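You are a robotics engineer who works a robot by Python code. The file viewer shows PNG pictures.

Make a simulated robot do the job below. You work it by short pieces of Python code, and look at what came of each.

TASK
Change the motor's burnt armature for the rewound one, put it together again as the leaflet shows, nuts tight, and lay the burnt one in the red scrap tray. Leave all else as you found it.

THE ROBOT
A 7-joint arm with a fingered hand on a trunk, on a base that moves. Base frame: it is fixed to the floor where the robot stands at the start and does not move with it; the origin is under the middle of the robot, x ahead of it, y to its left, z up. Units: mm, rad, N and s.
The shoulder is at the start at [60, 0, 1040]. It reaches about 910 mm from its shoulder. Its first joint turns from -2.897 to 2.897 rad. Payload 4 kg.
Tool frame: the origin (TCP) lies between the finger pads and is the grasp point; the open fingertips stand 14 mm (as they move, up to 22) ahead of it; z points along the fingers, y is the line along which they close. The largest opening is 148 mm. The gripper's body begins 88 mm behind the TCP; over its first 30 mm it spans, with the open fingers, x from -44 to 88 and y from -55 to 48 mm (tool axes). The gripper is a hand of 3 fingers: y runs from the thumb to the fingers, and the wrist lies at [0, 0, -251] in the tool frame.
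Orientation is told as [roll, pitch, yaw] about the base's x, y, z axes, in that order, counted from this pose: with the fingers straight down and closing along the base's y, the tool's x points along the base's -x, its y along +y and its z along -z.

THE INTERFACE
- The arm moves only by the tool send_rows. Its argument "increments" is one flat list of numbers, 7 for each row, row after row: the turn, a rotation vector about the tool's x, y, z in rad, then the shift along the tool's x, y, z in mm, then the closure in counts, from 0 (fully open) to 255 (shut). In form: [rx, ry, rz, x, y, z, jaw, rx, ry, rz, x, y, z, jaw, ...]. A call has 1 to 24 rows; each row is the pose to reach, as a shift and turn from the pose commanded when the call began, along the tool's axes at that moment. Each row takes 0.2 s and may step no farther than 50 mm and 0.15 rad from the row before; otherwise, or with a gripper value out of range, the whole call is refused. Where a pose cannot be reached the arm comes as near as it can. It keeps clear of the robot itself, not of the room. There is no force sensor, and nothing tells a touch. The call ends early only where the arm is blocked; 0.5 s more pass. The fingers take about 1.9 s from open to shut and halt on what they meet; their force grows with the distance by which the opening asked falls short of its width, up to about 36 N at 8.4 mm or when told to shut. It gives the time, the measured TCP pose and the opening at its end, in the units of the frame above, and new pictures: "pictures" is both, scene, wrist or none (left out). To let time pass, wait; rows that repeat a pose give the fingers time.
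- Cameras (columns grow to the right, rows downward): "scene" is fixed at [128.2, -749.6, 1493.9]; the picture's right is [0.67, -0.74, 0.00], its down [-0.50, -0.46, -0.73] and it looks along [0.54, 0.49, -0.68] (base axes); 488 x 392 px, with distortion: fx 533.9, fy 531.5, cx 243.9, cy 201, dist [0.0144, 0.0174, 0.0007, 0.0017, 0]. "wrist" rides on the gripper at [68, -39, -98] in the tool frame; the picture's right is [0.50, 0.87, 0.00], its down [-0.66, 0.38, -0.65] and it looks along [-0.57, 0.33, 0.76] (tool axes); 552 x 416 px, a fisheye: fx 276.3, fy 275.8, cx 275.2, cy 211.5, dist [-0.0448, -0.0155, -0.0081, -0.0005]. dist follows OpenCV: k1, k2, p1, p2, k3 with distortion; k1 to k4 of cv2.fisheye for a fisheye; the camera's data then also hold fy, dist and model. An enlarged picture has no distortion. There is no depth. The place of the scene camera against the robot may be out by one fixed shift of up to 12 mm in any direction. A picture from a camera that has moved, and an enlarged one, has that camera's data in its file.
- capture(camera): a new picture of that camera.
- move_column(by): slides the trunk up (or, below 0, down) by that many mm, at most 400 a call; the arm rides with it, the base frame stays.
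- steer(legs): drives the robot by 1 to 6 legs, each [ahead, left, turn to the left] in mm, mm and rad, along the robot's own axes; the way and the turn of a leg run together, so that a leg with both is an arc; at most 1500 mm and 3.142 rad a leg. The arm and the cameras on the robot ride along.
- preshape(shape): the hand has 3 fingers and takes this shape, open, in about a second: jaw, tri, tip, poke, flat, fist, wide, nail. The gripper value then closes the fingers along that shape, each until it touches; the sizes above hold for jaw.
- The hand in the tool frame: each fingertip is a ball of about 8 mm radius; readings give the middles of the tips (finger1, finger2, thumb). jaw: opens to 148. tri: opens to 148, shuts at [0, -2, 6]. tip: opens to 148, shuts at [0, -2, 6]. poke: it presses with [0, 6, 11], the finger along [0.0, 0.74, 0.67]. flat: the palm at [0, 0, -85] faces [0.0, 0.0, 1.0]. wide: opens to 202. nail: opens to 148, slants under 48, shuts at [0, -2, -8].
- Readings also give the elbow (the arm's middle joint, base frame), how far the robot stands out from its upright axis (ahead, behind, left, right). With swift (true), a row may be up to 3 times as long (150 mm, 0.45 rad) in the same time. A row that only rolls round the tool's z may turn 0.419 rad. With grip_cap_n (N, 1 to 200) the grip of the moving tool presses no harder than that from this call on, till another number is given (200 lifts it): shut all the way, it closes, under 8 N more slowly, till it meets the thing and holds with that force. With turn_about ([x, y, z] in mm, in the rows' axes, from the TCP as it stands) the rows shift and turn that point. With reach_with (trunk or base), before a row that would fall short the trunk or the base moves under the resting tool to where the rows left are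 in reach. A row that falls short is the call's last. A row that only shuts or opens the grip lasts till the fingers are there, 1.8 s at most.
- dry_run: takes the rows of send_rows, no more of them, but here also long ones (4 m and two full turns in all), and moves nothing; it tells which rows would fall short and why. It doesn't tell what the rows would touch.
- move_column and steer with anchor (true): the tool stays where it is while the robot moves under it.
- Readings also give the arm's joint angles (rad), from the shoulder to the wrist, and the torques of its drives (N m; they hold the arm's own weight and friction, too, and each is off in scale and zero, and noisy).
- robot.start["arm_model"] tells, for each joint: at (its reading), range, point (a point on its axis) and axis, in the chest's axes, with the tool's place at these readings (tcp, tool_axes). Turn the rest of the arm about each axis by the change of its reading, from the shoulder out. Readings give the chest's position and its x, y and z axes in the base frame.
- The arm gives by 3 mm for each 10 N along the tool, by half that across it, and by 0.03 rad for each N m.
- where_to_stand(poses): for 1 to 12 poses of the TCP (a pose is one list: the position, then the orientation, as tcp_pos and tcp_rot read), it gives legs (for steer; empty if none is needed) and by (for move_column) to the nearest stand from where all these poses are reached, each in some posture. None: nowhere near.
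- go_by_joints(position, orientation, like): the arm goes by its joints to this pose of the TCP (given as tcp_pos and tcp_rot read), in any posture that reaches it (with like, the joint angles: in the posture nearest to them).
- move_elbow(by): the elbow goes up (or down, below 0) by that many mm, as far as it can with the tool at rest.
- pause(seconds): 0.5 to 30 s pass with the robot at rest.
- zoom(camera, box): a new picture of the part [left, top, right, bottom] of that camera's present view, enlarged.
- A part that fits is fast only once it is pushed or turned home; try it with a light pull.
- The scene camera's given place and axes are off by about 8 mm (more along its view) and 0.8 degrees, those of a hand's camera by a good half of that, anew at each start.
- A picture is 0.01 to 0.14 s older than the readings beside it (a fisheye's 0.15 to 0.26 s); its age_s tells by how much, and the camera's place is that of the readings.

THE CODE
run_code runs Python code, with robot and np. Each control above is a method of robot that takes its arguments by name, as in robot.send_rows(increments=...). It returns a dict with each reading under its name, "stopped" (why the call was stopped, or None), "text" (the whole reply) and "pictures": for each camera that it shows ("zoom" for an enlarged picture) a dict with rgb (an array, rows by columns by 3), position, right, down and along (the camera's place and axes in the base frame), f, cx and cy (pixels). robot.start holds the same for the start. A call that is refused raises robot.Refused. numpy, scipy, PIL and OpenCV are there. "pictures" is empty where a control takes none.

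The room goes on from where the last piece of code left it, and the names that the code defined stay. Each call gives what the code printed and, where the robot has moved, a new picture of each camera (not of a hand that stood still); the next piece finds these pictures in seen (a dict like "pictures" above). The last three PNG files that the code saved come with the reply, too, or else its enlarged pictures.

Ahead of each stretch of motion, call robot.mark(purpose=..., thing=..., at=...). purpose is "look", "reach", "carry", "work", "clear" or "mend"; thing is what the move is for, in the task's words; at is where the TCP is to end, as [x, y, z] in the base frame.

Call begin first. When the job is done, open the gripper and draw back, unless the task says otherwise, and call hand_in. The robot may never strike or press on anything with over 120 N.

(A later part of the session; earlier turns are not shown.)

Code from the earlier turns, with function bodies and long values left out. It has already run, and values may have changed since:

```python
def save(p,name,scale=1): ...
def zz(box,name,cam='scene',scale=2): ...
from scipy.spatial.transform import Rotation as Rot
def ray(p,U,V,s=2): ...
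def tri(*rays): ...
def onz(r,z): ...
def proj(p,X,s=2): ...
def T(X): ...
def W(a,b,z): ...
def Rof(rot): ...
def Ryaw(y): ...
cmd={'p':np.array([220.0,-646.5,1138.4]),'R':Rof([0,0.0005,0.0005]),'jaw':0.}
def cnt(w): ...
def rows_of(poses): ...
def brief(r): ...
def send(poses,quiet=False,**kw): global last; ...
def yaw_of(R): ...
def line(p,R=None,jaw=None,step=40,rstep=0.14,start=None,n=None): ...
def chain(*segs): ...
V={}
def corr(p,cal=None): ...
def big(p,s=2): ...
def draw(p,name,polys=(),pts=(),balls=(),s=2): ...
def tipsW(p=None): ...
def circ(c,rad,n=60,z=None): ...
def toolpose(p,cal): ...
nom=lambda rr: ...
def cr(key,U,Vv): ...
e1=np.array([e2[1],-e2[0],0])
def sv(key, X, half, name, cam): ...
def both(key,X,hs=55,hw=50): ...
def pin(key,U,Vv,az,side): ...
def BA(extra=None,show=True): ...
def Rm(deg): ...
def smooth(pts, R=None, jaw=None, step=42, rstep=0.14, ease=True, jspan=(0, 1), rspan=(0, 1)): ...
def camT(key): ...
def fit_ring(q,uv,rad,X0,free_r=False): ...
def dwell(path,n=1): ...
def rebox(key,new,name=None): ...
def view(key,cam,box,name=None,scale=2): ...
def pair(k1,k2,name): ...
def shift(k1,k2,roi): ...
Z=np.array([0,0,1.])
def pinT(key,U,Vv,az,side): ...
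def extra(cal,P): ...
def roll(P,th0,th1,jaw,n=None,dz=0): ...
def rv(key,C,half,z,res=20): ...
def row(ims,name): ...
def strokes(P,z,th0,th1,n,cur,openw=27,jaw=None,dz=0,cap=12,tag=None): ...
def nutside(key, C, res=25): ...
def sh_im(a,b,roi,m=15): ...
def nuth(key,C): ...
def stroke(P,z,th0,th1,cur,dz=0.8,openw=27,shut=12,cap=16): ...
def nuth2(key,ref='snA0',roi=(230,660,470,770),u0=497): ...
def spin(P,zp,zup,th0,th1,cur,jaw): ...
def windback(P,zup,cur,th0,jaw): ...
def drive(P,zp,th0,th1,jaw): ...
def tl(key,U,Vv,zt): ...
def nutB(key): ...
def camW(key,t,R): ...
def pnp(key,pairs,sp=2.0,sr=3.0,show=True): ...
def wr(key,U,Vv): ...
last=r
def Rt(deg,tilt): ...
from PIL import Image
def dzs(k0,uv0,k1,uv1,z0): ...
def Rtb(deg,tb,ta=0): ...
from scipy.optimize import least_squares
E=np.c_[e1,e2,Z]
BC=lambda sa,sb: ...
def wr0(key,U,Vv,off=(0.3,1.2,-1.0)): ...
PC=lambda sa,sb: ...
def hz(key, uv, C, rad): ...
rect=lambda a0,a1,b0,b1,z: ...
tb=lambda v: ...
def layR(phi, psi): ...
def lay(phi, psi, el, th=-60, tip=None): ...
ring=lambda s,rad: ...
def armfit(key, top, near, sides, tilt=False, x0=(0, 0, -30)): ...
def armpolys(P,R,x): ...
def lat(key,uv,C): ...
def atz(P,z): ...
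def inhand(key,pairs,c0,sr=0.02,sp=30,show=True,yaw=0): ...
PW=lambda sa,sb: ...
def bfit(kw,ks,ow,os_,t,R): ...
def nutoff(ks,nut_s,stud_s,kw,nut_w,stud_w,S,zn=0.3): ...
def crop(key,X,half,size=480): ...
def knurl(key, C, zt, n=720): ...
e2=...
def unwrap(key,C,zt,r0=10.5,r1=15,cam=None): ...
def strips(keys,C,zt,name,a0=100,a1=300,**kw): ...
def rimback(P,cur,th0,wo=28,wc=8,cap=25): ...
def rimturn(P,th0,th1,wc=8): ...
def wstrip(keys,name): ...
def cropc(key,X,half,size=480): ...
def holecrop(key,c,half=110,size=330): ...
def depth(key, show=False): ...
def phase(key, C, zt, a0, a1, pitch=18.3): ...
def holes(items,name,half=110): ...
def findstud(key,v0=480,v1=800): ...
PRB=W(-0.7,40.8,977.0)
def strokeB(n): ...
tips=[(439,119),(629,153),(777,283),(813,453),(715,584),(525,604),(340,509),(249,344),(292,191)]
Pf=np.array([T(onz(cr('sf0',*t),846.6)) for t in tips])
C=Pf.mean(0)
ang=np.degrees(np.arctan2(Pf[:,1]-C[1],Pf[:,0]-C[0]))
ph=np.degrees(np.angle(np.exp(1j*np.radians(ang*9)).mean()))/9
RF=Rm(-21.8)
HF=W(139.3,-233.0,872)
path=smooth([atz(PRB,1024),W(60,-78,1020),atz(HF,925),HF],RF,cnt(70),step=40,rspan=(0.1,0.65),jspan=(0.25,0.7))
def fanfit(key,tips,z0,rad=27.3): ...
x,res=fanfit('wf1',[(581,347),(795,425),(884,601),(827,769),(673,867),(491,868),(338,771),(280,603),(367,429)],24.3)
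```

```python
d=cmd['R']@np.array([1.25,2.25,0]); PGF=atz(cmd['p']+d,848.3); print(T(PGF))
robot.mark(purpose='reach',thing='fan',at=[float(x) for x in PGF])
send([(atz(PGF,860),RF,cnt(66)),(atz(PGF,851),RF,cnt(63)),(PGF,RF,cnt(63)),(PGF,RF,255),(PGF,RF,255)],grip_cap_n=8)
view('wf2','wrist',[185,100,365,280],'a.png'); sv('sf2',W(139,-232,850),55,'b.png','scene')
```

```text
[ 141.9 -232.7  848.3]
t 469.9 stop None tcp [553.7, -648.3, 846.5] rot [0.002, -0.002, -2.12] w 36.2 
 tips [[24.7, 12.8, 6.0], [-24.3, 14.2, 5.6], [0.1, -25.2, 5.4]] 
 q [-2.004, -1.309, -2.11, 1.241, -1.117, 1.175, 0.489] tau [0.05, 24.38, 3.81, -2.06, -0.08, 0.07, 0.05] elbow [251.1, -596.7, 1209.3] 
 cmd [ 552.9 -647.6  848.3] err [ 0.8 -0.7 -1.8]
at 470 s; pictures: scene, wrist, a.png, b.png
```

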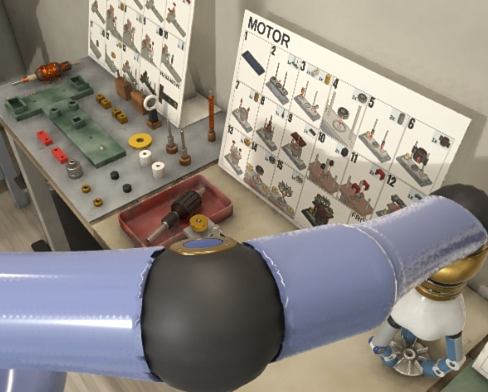

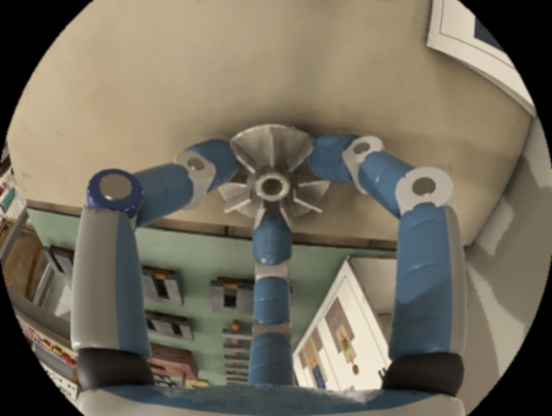

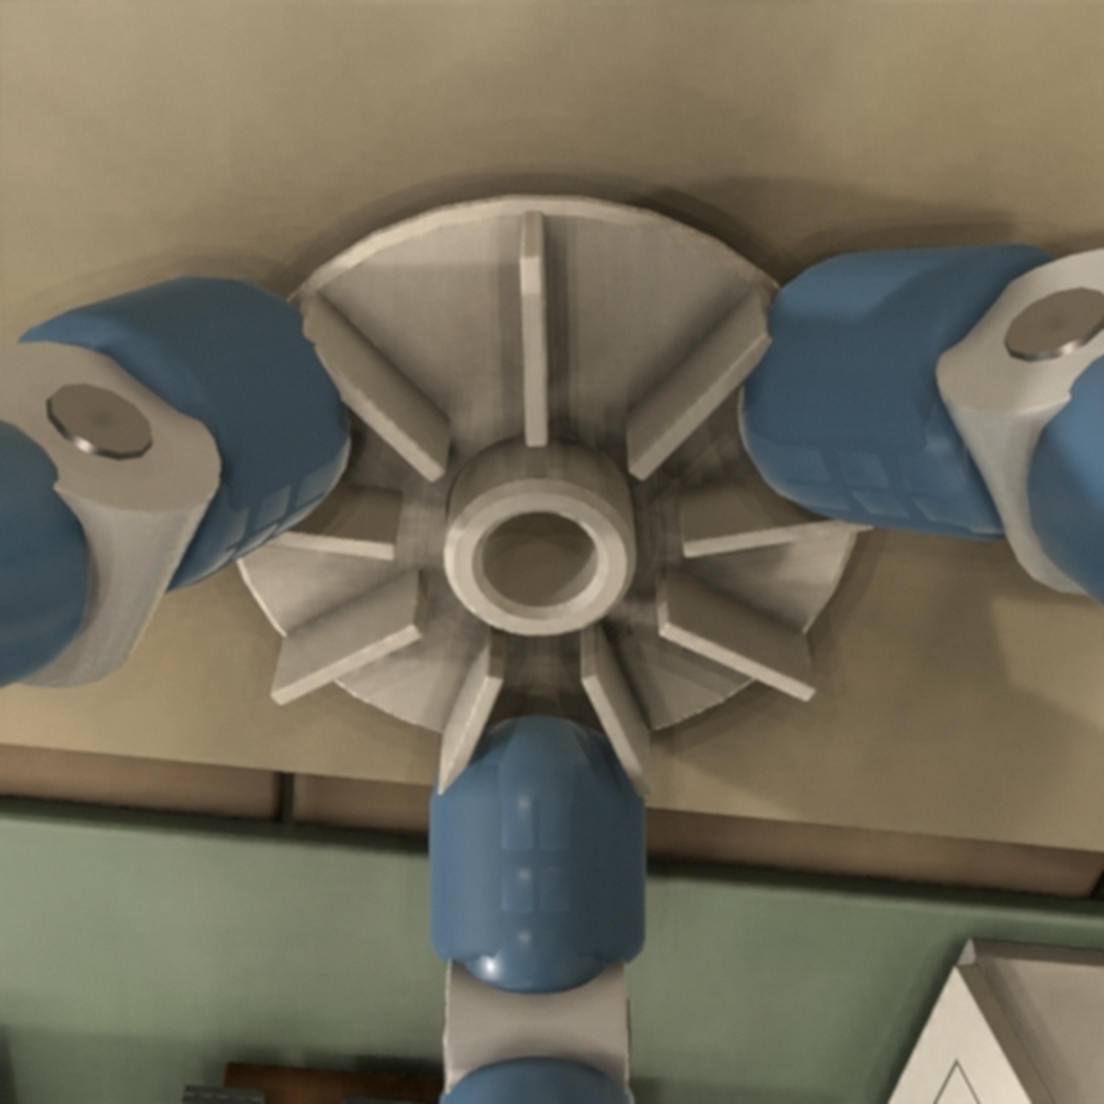

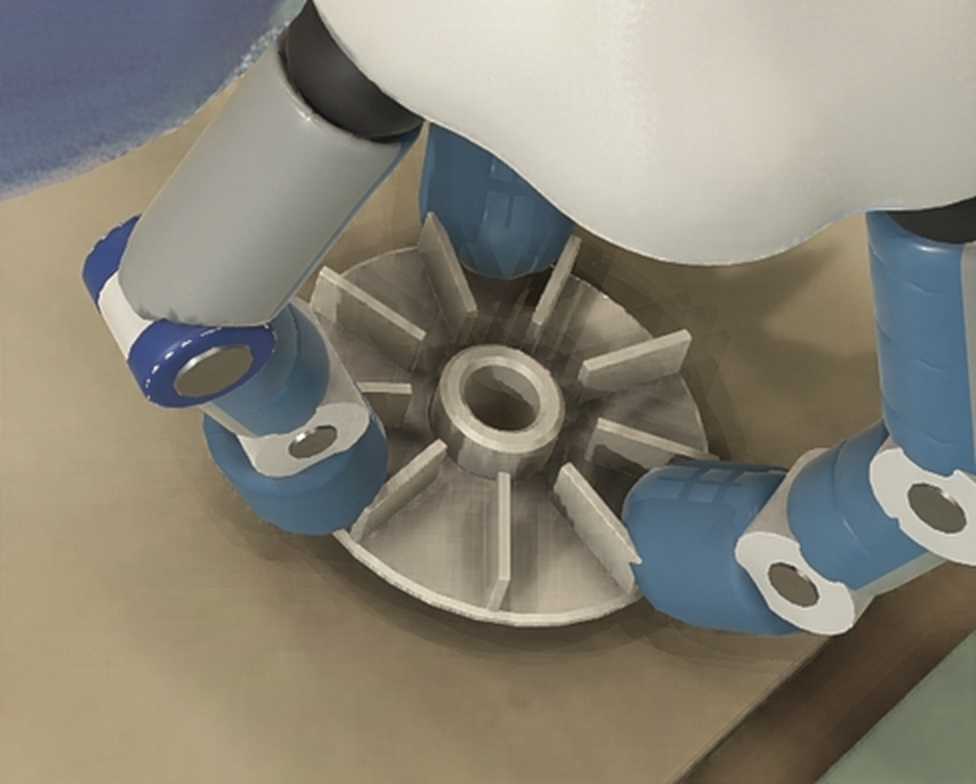

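```python
o_=tl('wf2',540,558,-0.3); print('hub in tool',o_)
SH=onz(cr('sm_1',474,241),996.4); print('shaft',T(SH))
R0=Rm(0)
HS=atz(SH,1020.5)-R0@np.array([o_[0],o_[1],0])-np.array([0,1.0,0]); print(T(HS))
robot.mark(purpose='carry',thing='fan',at=[float(x) for x in atz(HS,990)])
send([(atz(PGF,855),RF,255),(atz(PGF,866),RF,255)],quiet=True,grip_cap_n=8); print(last['grip_width'])
assert 32<last['grip_width']<46
send(dwell(smooth([atz(PGF,930),W(62,-100,1036),atz(HS,1036),HS],R0,step=36,rspan=(0.2,0.8))))
view('wf3','wrist',[185,100,365,280],'a.png'); sv('sf3',atz(SH,1000),45,'b.png','scene'); sv('sf3b',atz(SH,968),25,'c.png','scene')
```

```text
hub in tool [ 3.  -0.2 -0.3]
shaft [  0.6   1.7 996.4]
[   1.    -2.2 1020.5]
35.4
t 473.5 stop None tcp [451.6, -394.5, 1019.8] rot [0.002, 0.002, -1.745] w 33.2 
 tips [[23.0, 10.7, 5.5], [-22.9, 10.4, 5.8], [0.5, -18.9, 4.4]] 
 q [-1.808, -0.777, -1.658, 2.077, -0.867, 1.159, 0.731] tau [0.49, 13.19, 3.91, -3.25, 0.03, 0.07, -0.03] elbow [176.5, -531.3, 1377.7] 
 cmd [ 453.3 -396.5 1020.5] err [-1.7  2.  -0.7]
at 474 s; pictures: scene, wrist, a.png, b.png, c.png
```

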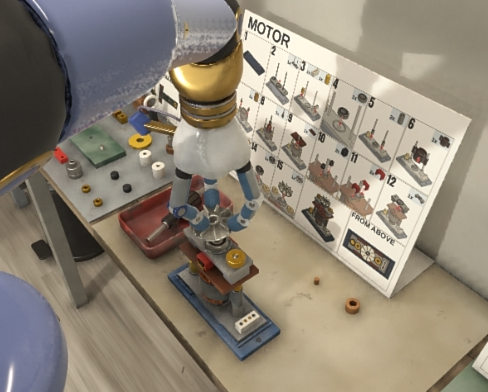

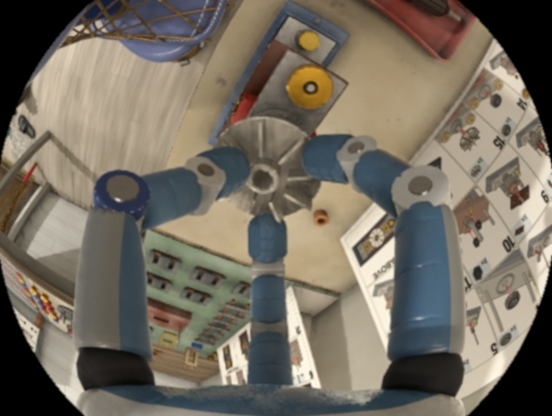

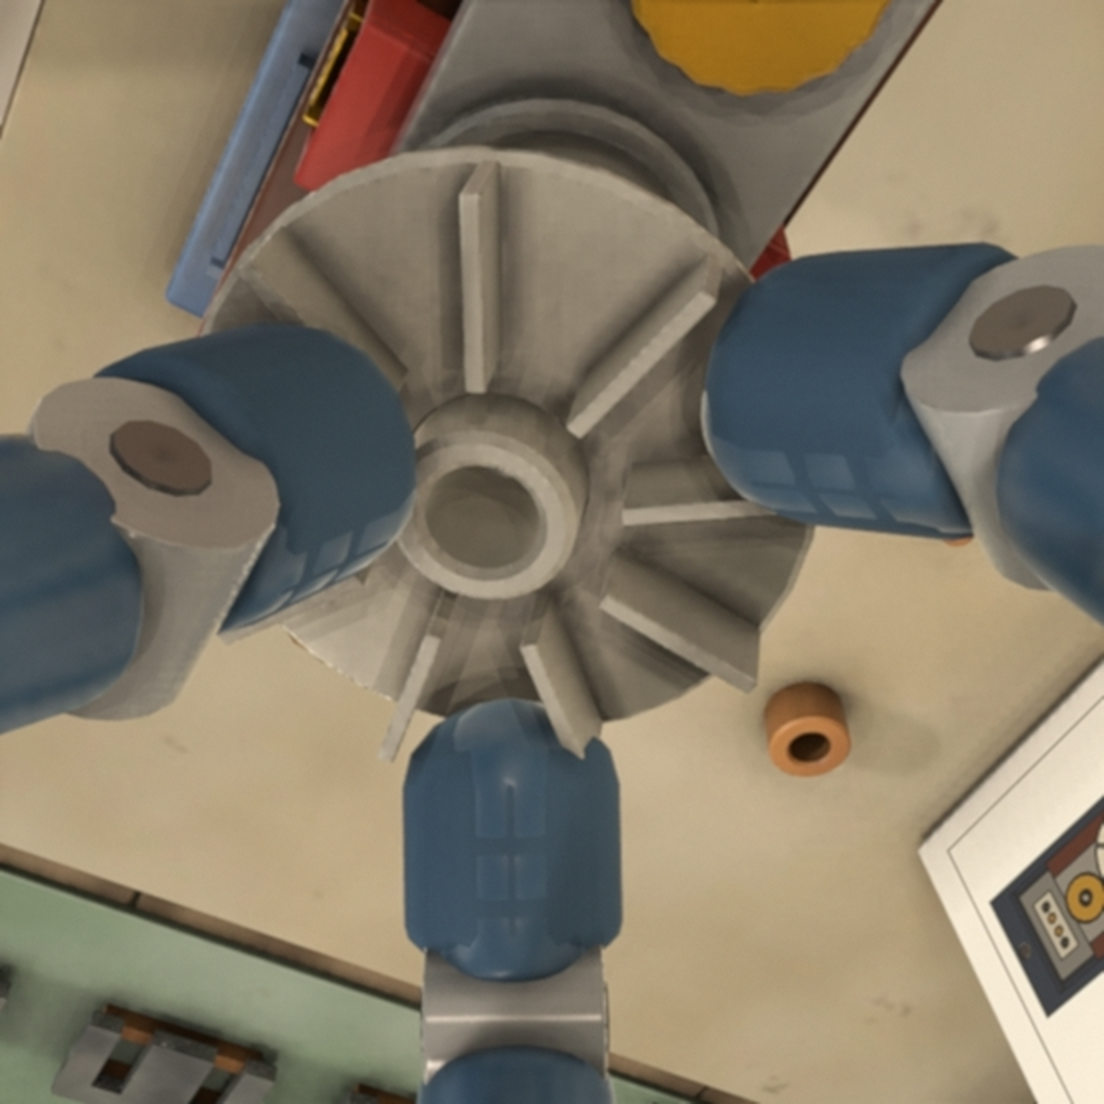

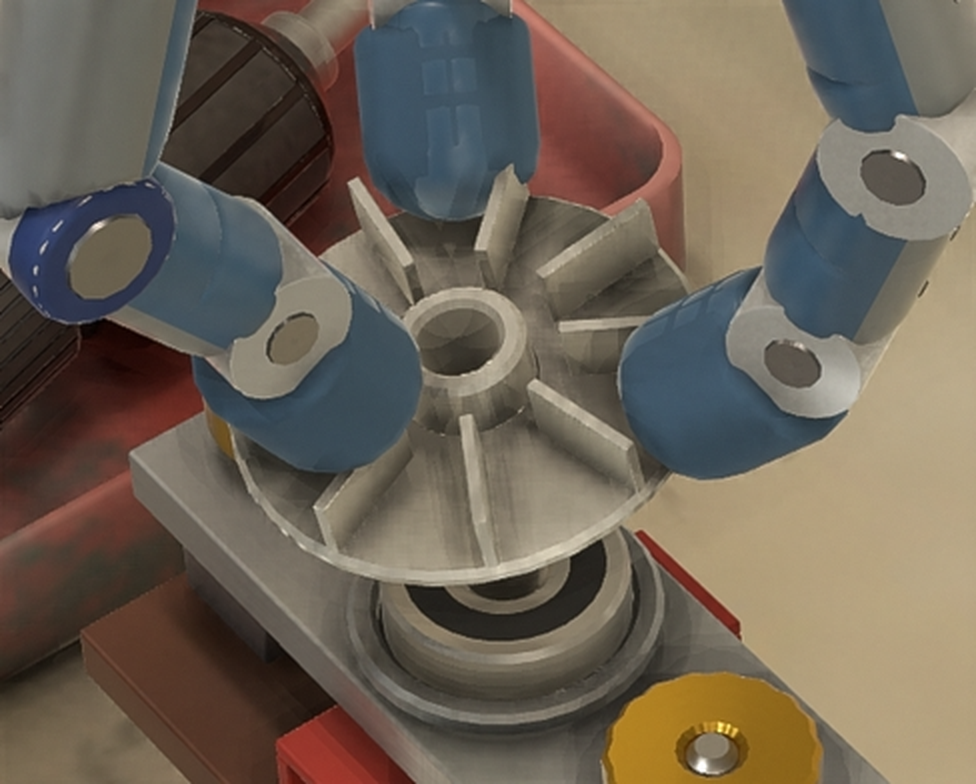

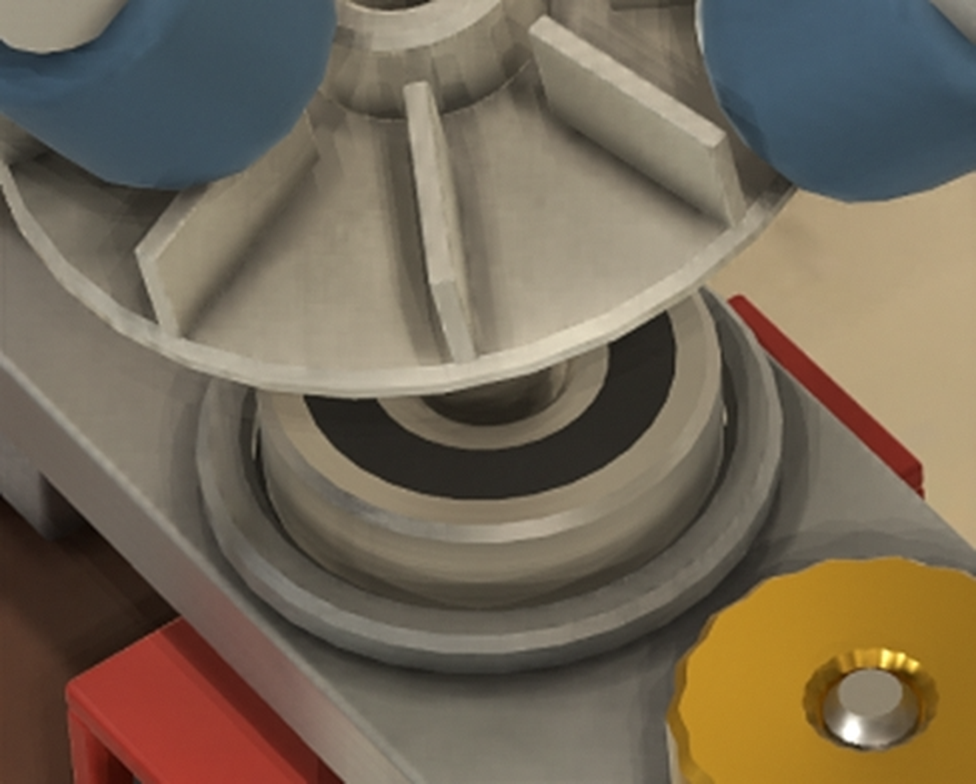

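```python
# fan model from the pictures on the table
ri=np.mean([np.linalg.norm((tl('wf1',*t,24.6)-np.array([1.5,2.2,24.6]))[:2]) for t in [(581,524),(671,555),(714,626),(693,704),(625,753),(538,753),(468,706),(447,626),(492,554)]])
Cf=W(139.5,-231.7,0)
hb=[846.6-hz('sf0',uv,Cf,27.3) for uv in [(513,645),(700,626),(797,498),(328,551),(240,390)]]
print('inner r',ri,'blade height',np.round(hb,1))
view('wf4','wrist',[185,50,365,230],'a.png'); sv('sf4',atz(SH,1000),45,'b.png','scene')
print(last['grip_width'])
```

```text
inner r 12.217382751814293 blade height [ 7.5  8.5 -2.7  7.6  6.3]
33.2
at 474 s; pictures: a.png, b.png
```

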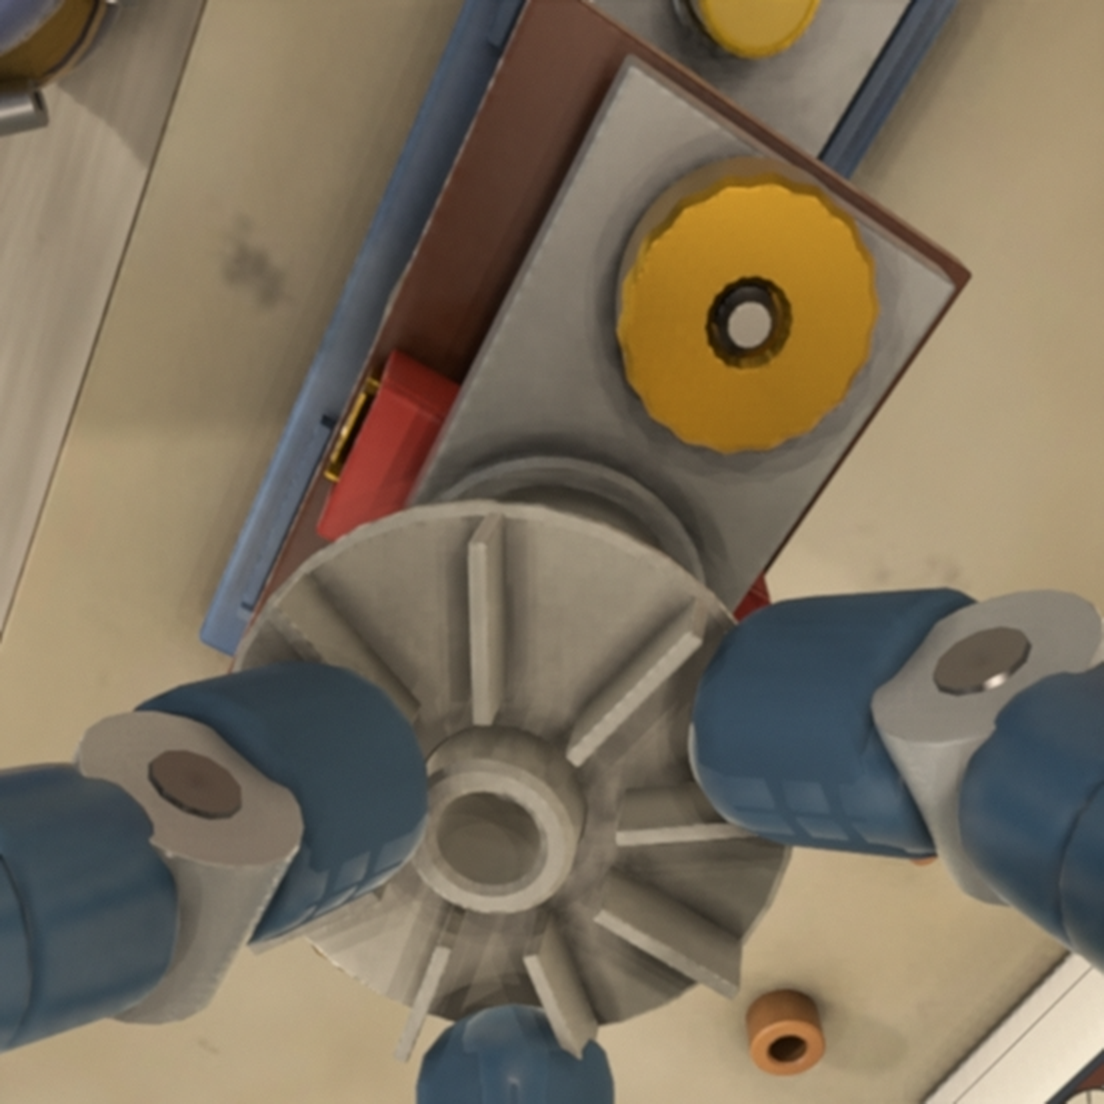

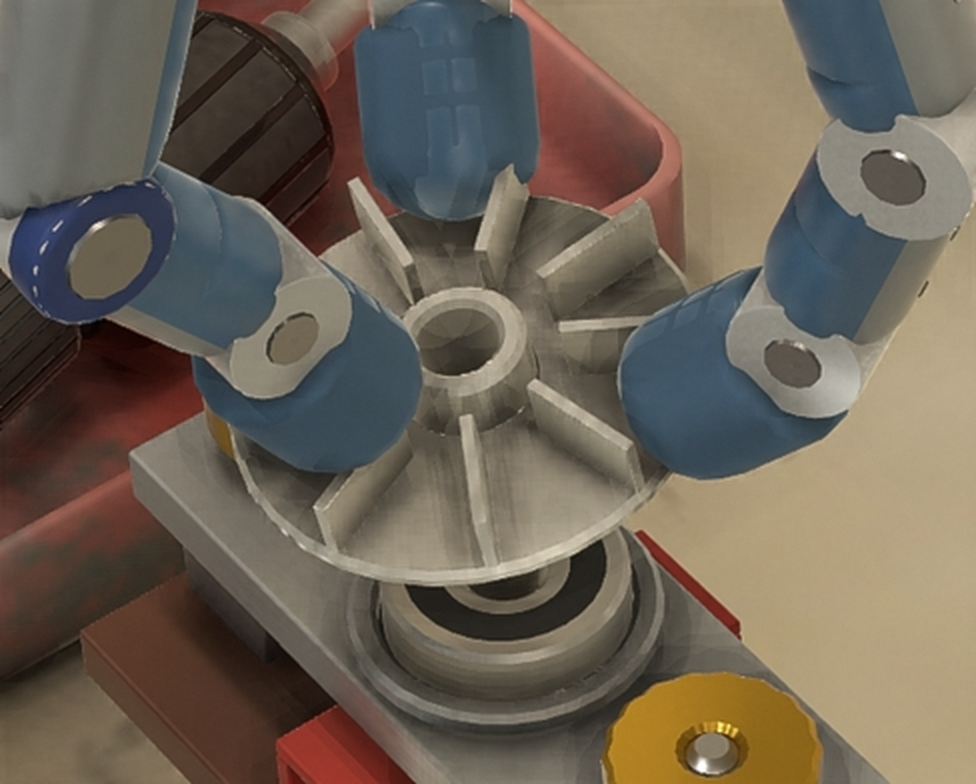

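```python
def fp(az,r,z=0): return np.array([r*np.cos(np.radians(az)),r*np.sin(np.radians(az)),z])
RO,RI,HBL=27.2,12.2,7.6
def fanpose(kw,Wp,ks,Sp,anch=(),x0=None,show=True):
    # fan frame: z=0 at the blades' top, axes as the table's; x = centre(3), rotvec(3), hand shift(3), hand turn(3, mrad)
    p=V[kw]; qs=corr(V[ks])
    XW=np.array([a for a,b in Wp]); UW=np.array([b for a,b in Wp],float); XS=np.array([a for a,b in Sp]); US=np.array([b for a,b in Sp],float)
    def f(x):
        Rw=E@Rot.from_rotvec(x[3:6]).as_matrix(); C=W(*x[:3])
        qw=camW(kw,p['cmdp']+x[6:9],Rot.from_rotvec(x[9:12]/1000).as_matrix()@p['cmdR'])
        r=[(proj(qw,C+XW@Rw.T)-UW).ravel()/2,(proj(qs,C+XS@Rw.T)-US).ravel()/2,(x[6:9]-[0,1.3,-1.2])/1.5,x[9:12]/3]
        for k,X,uv in anch:
            q=camW(k,p['cmdp']+x[6:9],Rot.from_rotvec(x[9:12]/1000).as_matrix()@p['cmdR']); r.append((proj(q,X[None,:])[0]-uv)/2)
        return np.concatenate(r)
    s=least_squares(f,np.r_[T(p['cmdp']),np.zeros(9)],loss='soft_l1',f_scale=2); x=s.x
    Rw=Rot.from_rotvec(x[3:6]).as_matrix()
    if show:
        print('top centre',np.round(x[:3],2),'rot deg',np.round(np.degrees(x[3:6]),1),'hand',np.round(x[6:9],1),np.round(x[9:],1))
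        print('sd',np.round(np.sqrt(np.diag(np.linalg.inv(s.jac.T@s.jac)))[:6]*[1,1,1,57,57,57],2))
        n=len(Wp)+len(Sp); print('res',np.round(np.linalg.norm(s.fun[:2*n].reshape(-1,2),axis=1)*2,1),np.round(s.fun[2*n+6:]*2,1))
        print('axis',np.round(Rw[:,2],3),'hub bottom',np.round(x[:3]-17.3*Rw[:,2],2))
    return x
Wp=[(fp(120,RO),(470,197)),(fp(120,RI),(476,390)),(fp(120,RO,-HBL),(488,163)),(fp(80,RO),(708,297)),(fp(80,RI),(577,431)),(fp(40,RI),(625,518)),(fp(0,RI),(605,603)),(fp(0,RO),(750,684)),(fp(320,RI),(529,648)),(fp(280,RI),(432,637)),(fp(280,RO),(386,758)),(fp(240,RO),(226,638)),(fp(0,0),(480,522))]
Sp=[(fp(240,RO),(481,521)),(fp(240,RI),(466,417)),(fp(240,RO,-HBL),(488,562)),(fp(280,RI),(534,384)),(fp(280,RO),(632,444)),(fp(280,RO,-HBL),(637,488)),(fp(320,RI),(560,327)),(fp(0,RI),(541,274)),(fp(0,RO),(645,201)),(fp(40,RI),(481,251)),(fp(80,RI),(408,264)),(fp(80,RO),(354,180)),(fp(200,RO),(320,508)),(fp(200,RO,-HBL),(331,546)),(fp(0,0),(460,338))]
sB=onz(cr('sm_1',311,185),976.9); sA=onz(cr('sf3b',869,697),976.7); print('studs',T(sA),T(sB),'mid',T((sA+sB)/2),'shaft',T(SH))
xf=fanpose('wf3',Wp,'sf3',Sp,anch=[('wf4',sB,np.array([749,325.]))])
print('bearing centre',T(onz(cr('sf3b',490,354),971.0)))
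```

```text
studs [ -0.7 -40.5 976.7] [ -0.3  41.5 976.9] mid [ -0.5   0.5 976.8] shaft [  0.6   1.7 996.4]
top centre [  -5.1   -0.1 1014.9] rot deg [ 0.8 -9.2 -0.6] hand [-1.2  2.  -1.3] [ 1.1  0.  -0.9]
sd [0.1 0.2 0.2 0.3 0.3 0.1]
res [0.3 0.8 1.7 1.1 2.1 1.8 2.9 3.2 2.2 2.6 1.1 3.  5.  0.3 0.8 4.2 1.8 3.5 2.5 1.4 1.  3.1 0.9 1.  1.4 1.7 2.1 6.7] [-0.2 -0.4]
axis [-0.2 -0.   1. ] hub bottom [ -2.3   0.1 997.8]
bearing centre [  1.2   2.  971. ]
at 474 s; pictures: none, as the robot has not moved
```

```python
Rw=Rot.from_rotvec(xf[3:6]).as_matrix(); Hn=W(*(xf[:3]-17.3*Rw[:,2]))
Q=Rot.from_rotvec(E@np.radians([-0.8,9.2,0])).as_matrix()
Ht=W(0.4,1.3,999.0); pt=cmd['p']+xf[6:9]
P1=cmd['p']+(Ht-Hn)+(Q-np.eye(3))@(pt-Hn); R1=Q@cmd['R']; print(T(P1))
robot.mark(purpose='mend',thing='fan',at=[float(x) for x in P1])
pth=line(P1,R1,n=3); pth=[(p+Z*dz,R,j) for (p,R,j),dz in zip(pth,[1.2,1.0,0])]
send(dwell(pth),grip_cap_n=8)
view('wf5','wrist',[185,100,365,280],'a.png'); sv('sf5',atz(SH,1000),45,'b.png','scene'); view('wf5b','wrist',[185,50,365,230],'c.png')
```

```text
[   7.1   -0.7 1021.1]
t 474.5 stop None tcp [458.8, -394.7, 1019.7] rot [-0.161, -0.012, -1.736] w 33.1 
 tips [[23.0, 10.7, 5.5], [-22.9, 10.4, 5.8], [0.5, -18.9, 4.4]] 
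 q [-1.965, -0.84, -1.761, 1.906, -0.799, 1.342, 0.668] tau [-0.41, 16.13, 3.89, -2.83, -0.05, 0.09, 0.08] elbow [216.6, -530.8, 1361.6] 
 cmd [ 459.6 -396.1 1021.1] err [-0.8  1.4 -1.4]
at 474 s; pictures: scene, wrist, a.png, b.png, c.png
```

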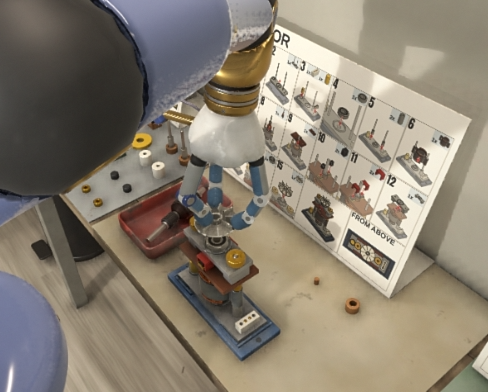

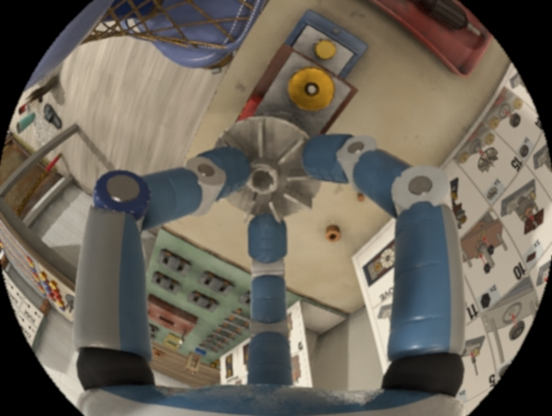

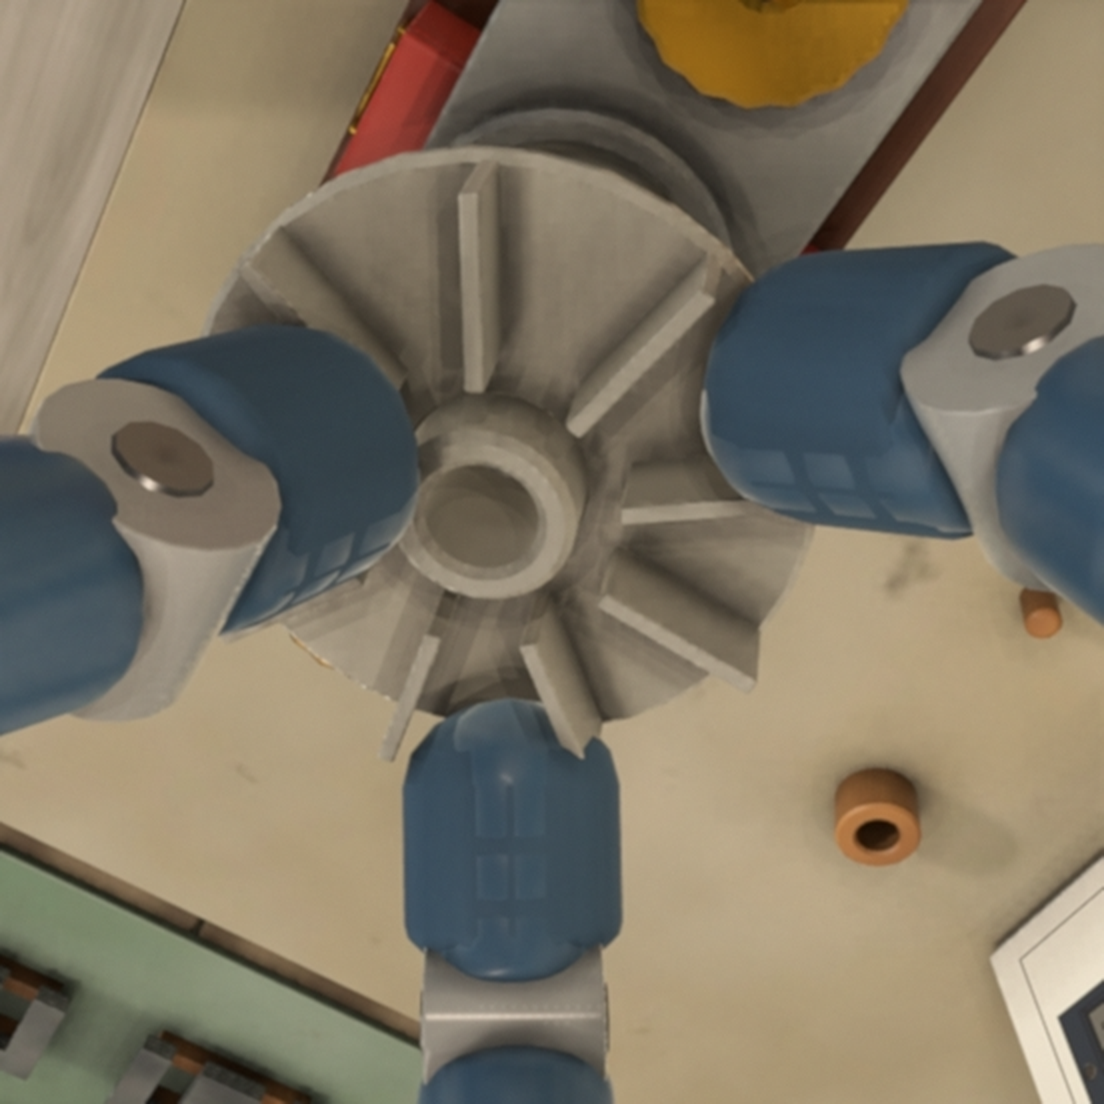

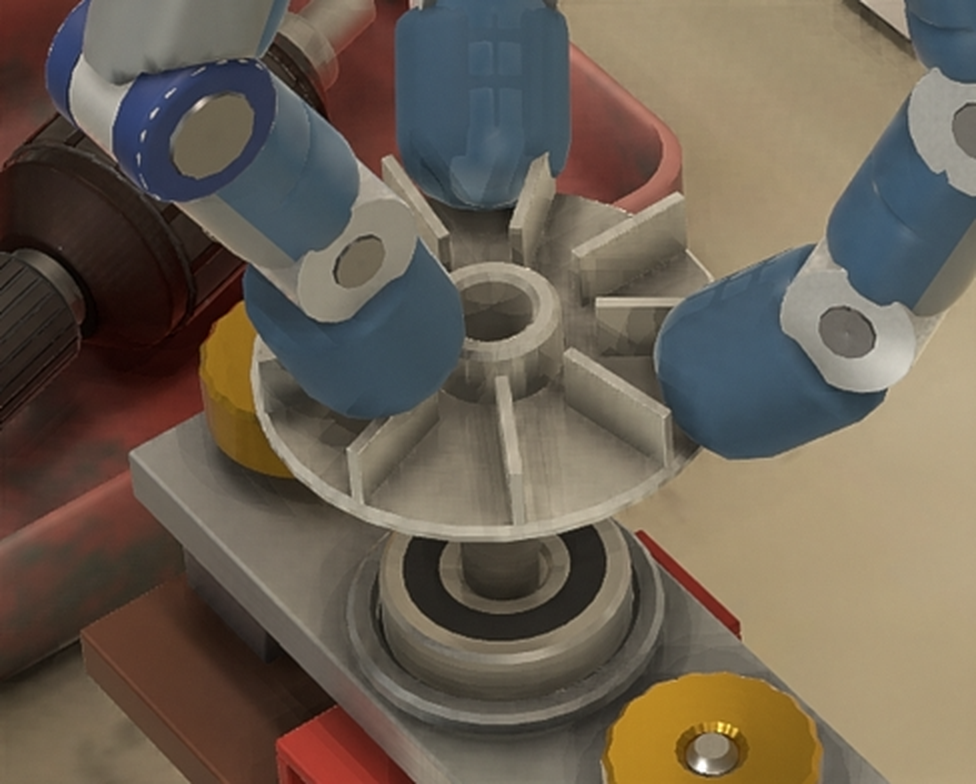

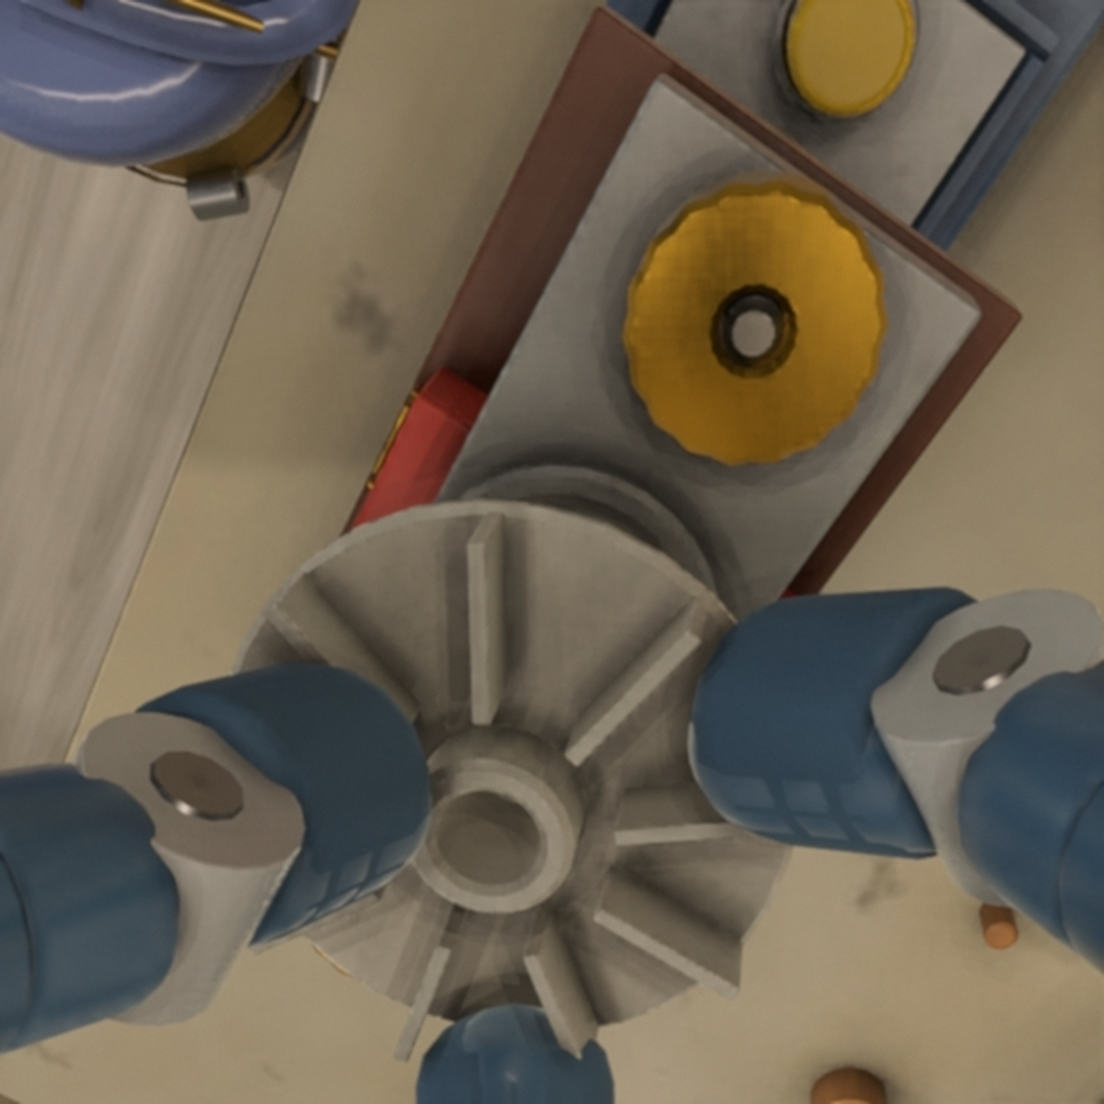

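```python
Sp5=[(fp(240,RO),(514,473)),(fp(240,RI),(502,379)),(fp(240,RO,-HBL),(517,522)),(fp(280,RI),(569,353)),(fp(280,RO),(666,412)),(fp(280,RO,-HBL),(668,464)),(fp(320,RI),(597,302)),(fp(0,RI),(576,252)),(fp(0,RO),(679,196)),(fp(40,RI),(516,230)),(fp(80,RI),(443,238)),(fp(80,RO),(388,158)),(fp(200,RO),(353,451)),(fp(200,RO,-HBL),(357,497)),(fp(0,0),(493,308))]
xf5=fanpose('wf5',Wp,'sf5',Sp5,anch=[('wf5b',sB,np.array([754,334.]))])
print('shaft foot',lat('sf5',(501,570),W(0.4,1.3,0)),'bearing',T(onz(cr('sf5',504,566),971)))
# the boss's far arc in the wrist picture
V['wf5b']['t']=V['wf5b']['cmdp']+xf5[6:9]; V['wf5b']['R']=Rot.from_rotvec(xf5[9:12]/1000).as_matrix()@V['wf5b']['cmdR']
for t in [(665,76),(980,316)]: print('bridge corner',T(onz(wr('wf5b',*t),962.3)))
```

```text
top centre [   0.5    0.7 1015.7] rot deg [283.5 562.7 347. ] hand [-1.3  1.6 -1.6] [0.9 0.3 1.4]
sd [  0.1   0.2   0.2 257.2 150.7 161.8]
res [0.3 0.7 2.5 0.5 2.4 2.  2.8 3.7 1.9 3.  1.3 1.7 4.9 1.3 1.4 2.3 1.6 2.5 2.4 1.3 3.  2.1 0.9 0.9 1.4 0.6 1.1 6.4] [-0.7 -1.1]
axis [-0.  0.  1.] hub bottom [  0.6   0.6 998.4]
shaft foot (-0.4, 970.7, array([ 0.8, -0.6,  0. ])) bearing [  0.6   1.6 971. ]
bridge corner [-19.3  53.2 962.3]
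bridge corner [ 19.5  52.3 962.3]
at 474 s; pictures: none, as the robot has not moved
```

```python
P2=cmd['p']+(-0.3*e1+0.7*e2); z2=P2[2]
robot.mark(purpose='carry',thing='fan',at=[float(x) for x in atz(P2,z2-28)])
send([(atz(P2,z2-1),R1,255),(atz(P2,z2-4),R1,255),(atz(P2,z2-8),R1,255),(atz(P2,z2-8),R1,255)],grip_cap_n=8)
view('wf6','wrist',[185,100,365,280],'a.png'); sv('sf6',atz(SH,1000),45,'b.png','scene')
```

```text
t 475.5 stop None tcp [459.4, -394.6, 1011.4] rot [-0.159, -0.014, -1.738] w 33.1 
 tips [[23.0, 10.7, 5.5], [-22.9, 10.4, 5.8], [0.5, -18.9, 4.4]] 
 q [-1.976, -0.848, -1.777, 1.913, -0.815, 1.326, 0.677] tau [0.17, 17.02, 4.18, -2.7, 0.0, 0.06, 0.07] elbow [217.5, -532.5, 1358.4] 
 cmd [ 459.4 -395.4 1013.1] err [-0.   0.8 -1.7]
at 475 s; pictures: scene, wrist, a.png, b.png
```

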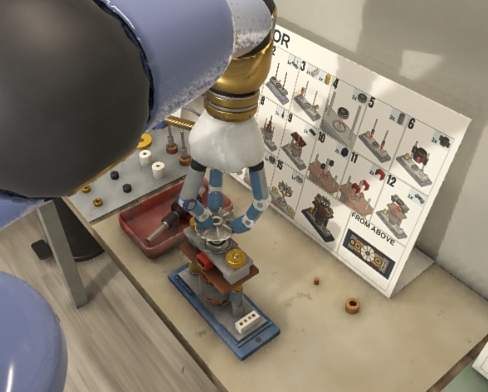

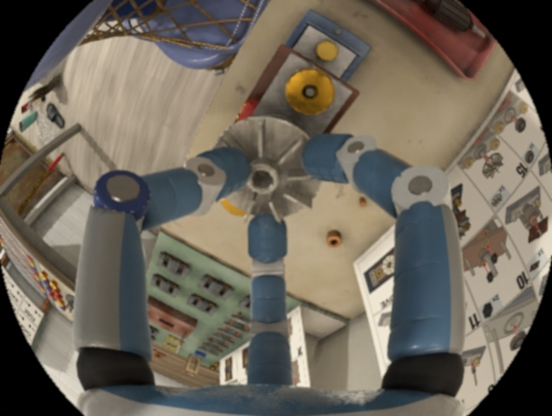

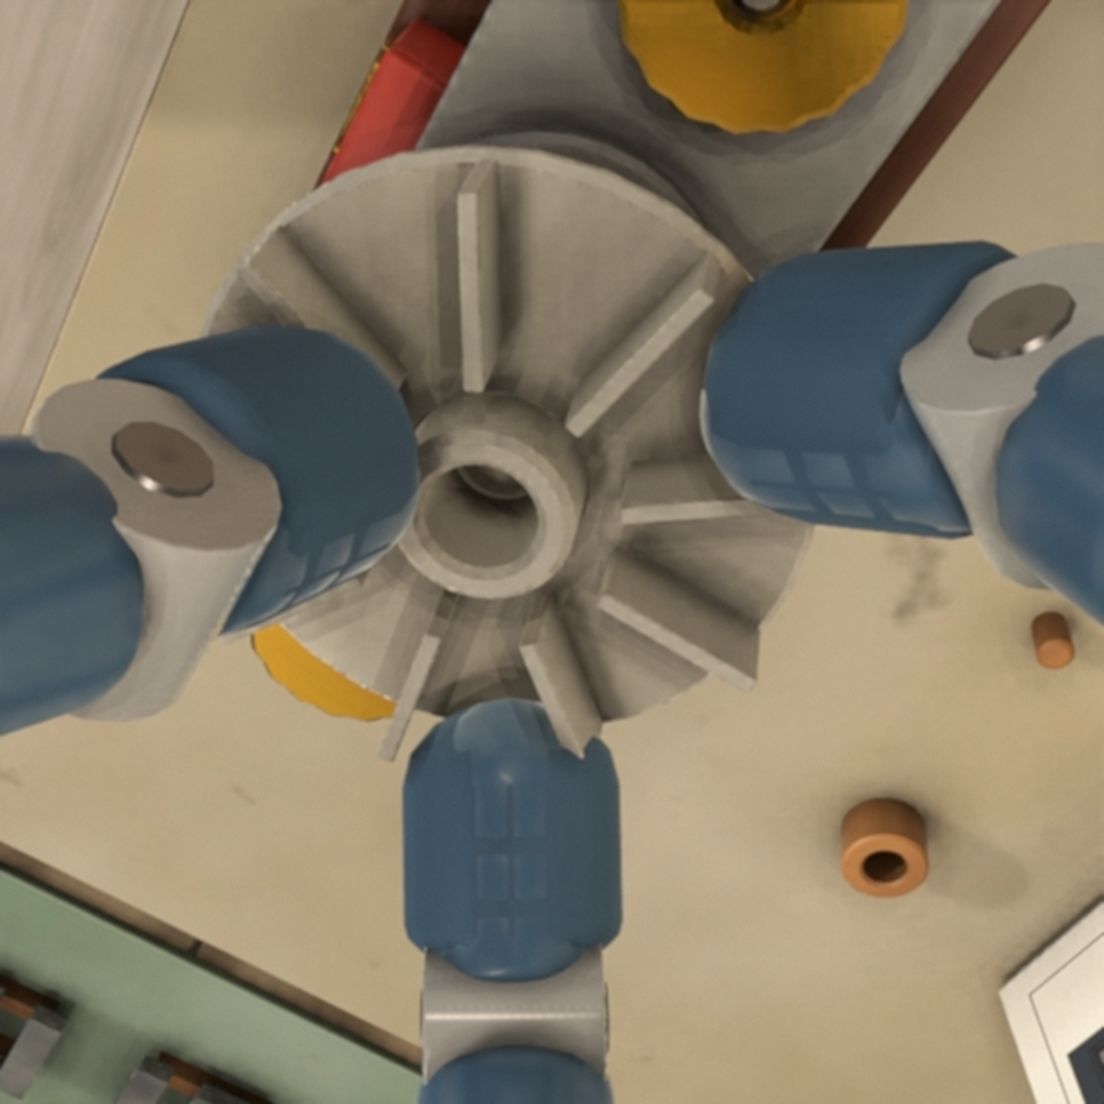

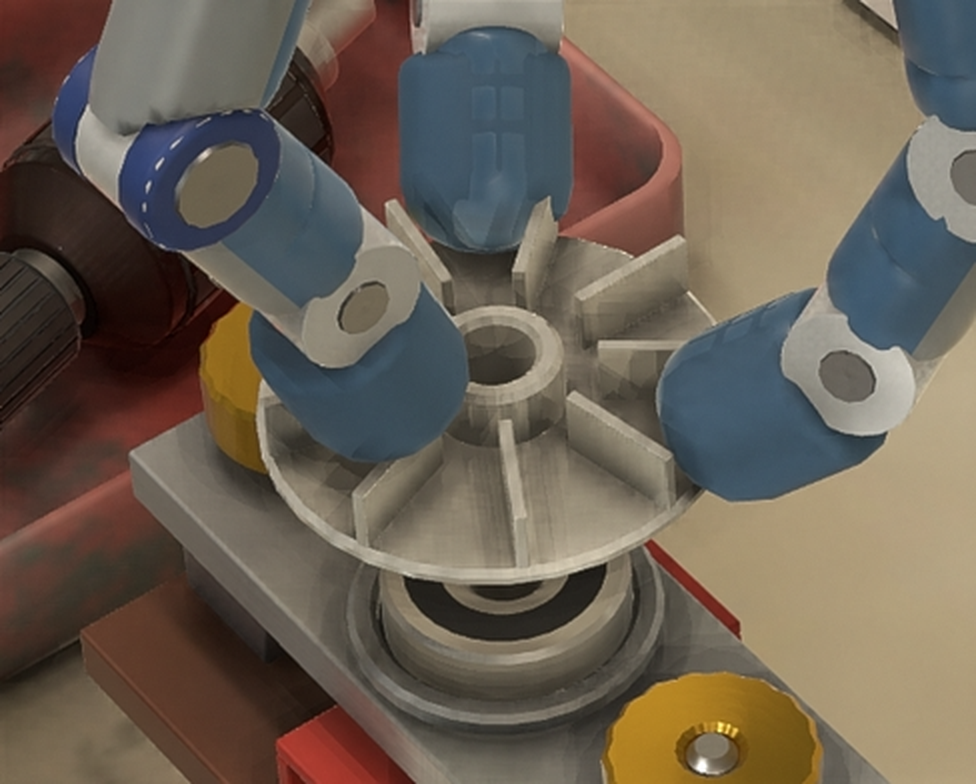

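```python
send([(atz(P2,z2-13),R1,255),(atz(P2,z2-19),R1,255),(atz(P2,z2-24),R1,255),(atz(P2,z2-27.5),R1,255),(atz(P2,z2-29.5),R1,255),(atz(P2,z2-29.5),R1,255)],grip_cap_n=8)
view('wf7','wrist',[185,100,365,280],'a.png'); sv('sf7',atz(SH,985),45,'b.png','scene')
o=Image.new('RGB',(1200,600)); o.paste(crop('s4',W(0,0.5,985),40,600),(0,0)); o.paste(crop('sf7',W(0.4,1.3,985),40,600),(600,0)); o.save('c.png')
```

```text
t 476.7 stop None tcp [459.4, -394.2, 992.6] rot [-0.157, -0.011, -1.737] w 33.4 
 tips [[23.0, 10.7, 5.5], [-23.0, 10.3, 6.3], [0.5, -18.9, 4.4]] 
 q [-1.995, -0.871, -1.813, 1.934, -0.846, 1.286, 0.696] tau [-0.16, 13.83, 2.47, -1.61, -0.03, -0.12, 0.04] elbow [226.5, -534.3, 1350.8] 
 cmd [ 459.4 -395.4  991.6] err [-0.   1.2  1. ]
at 477 s; pictures: scene, wrist, a.png, b.png, c.png
```

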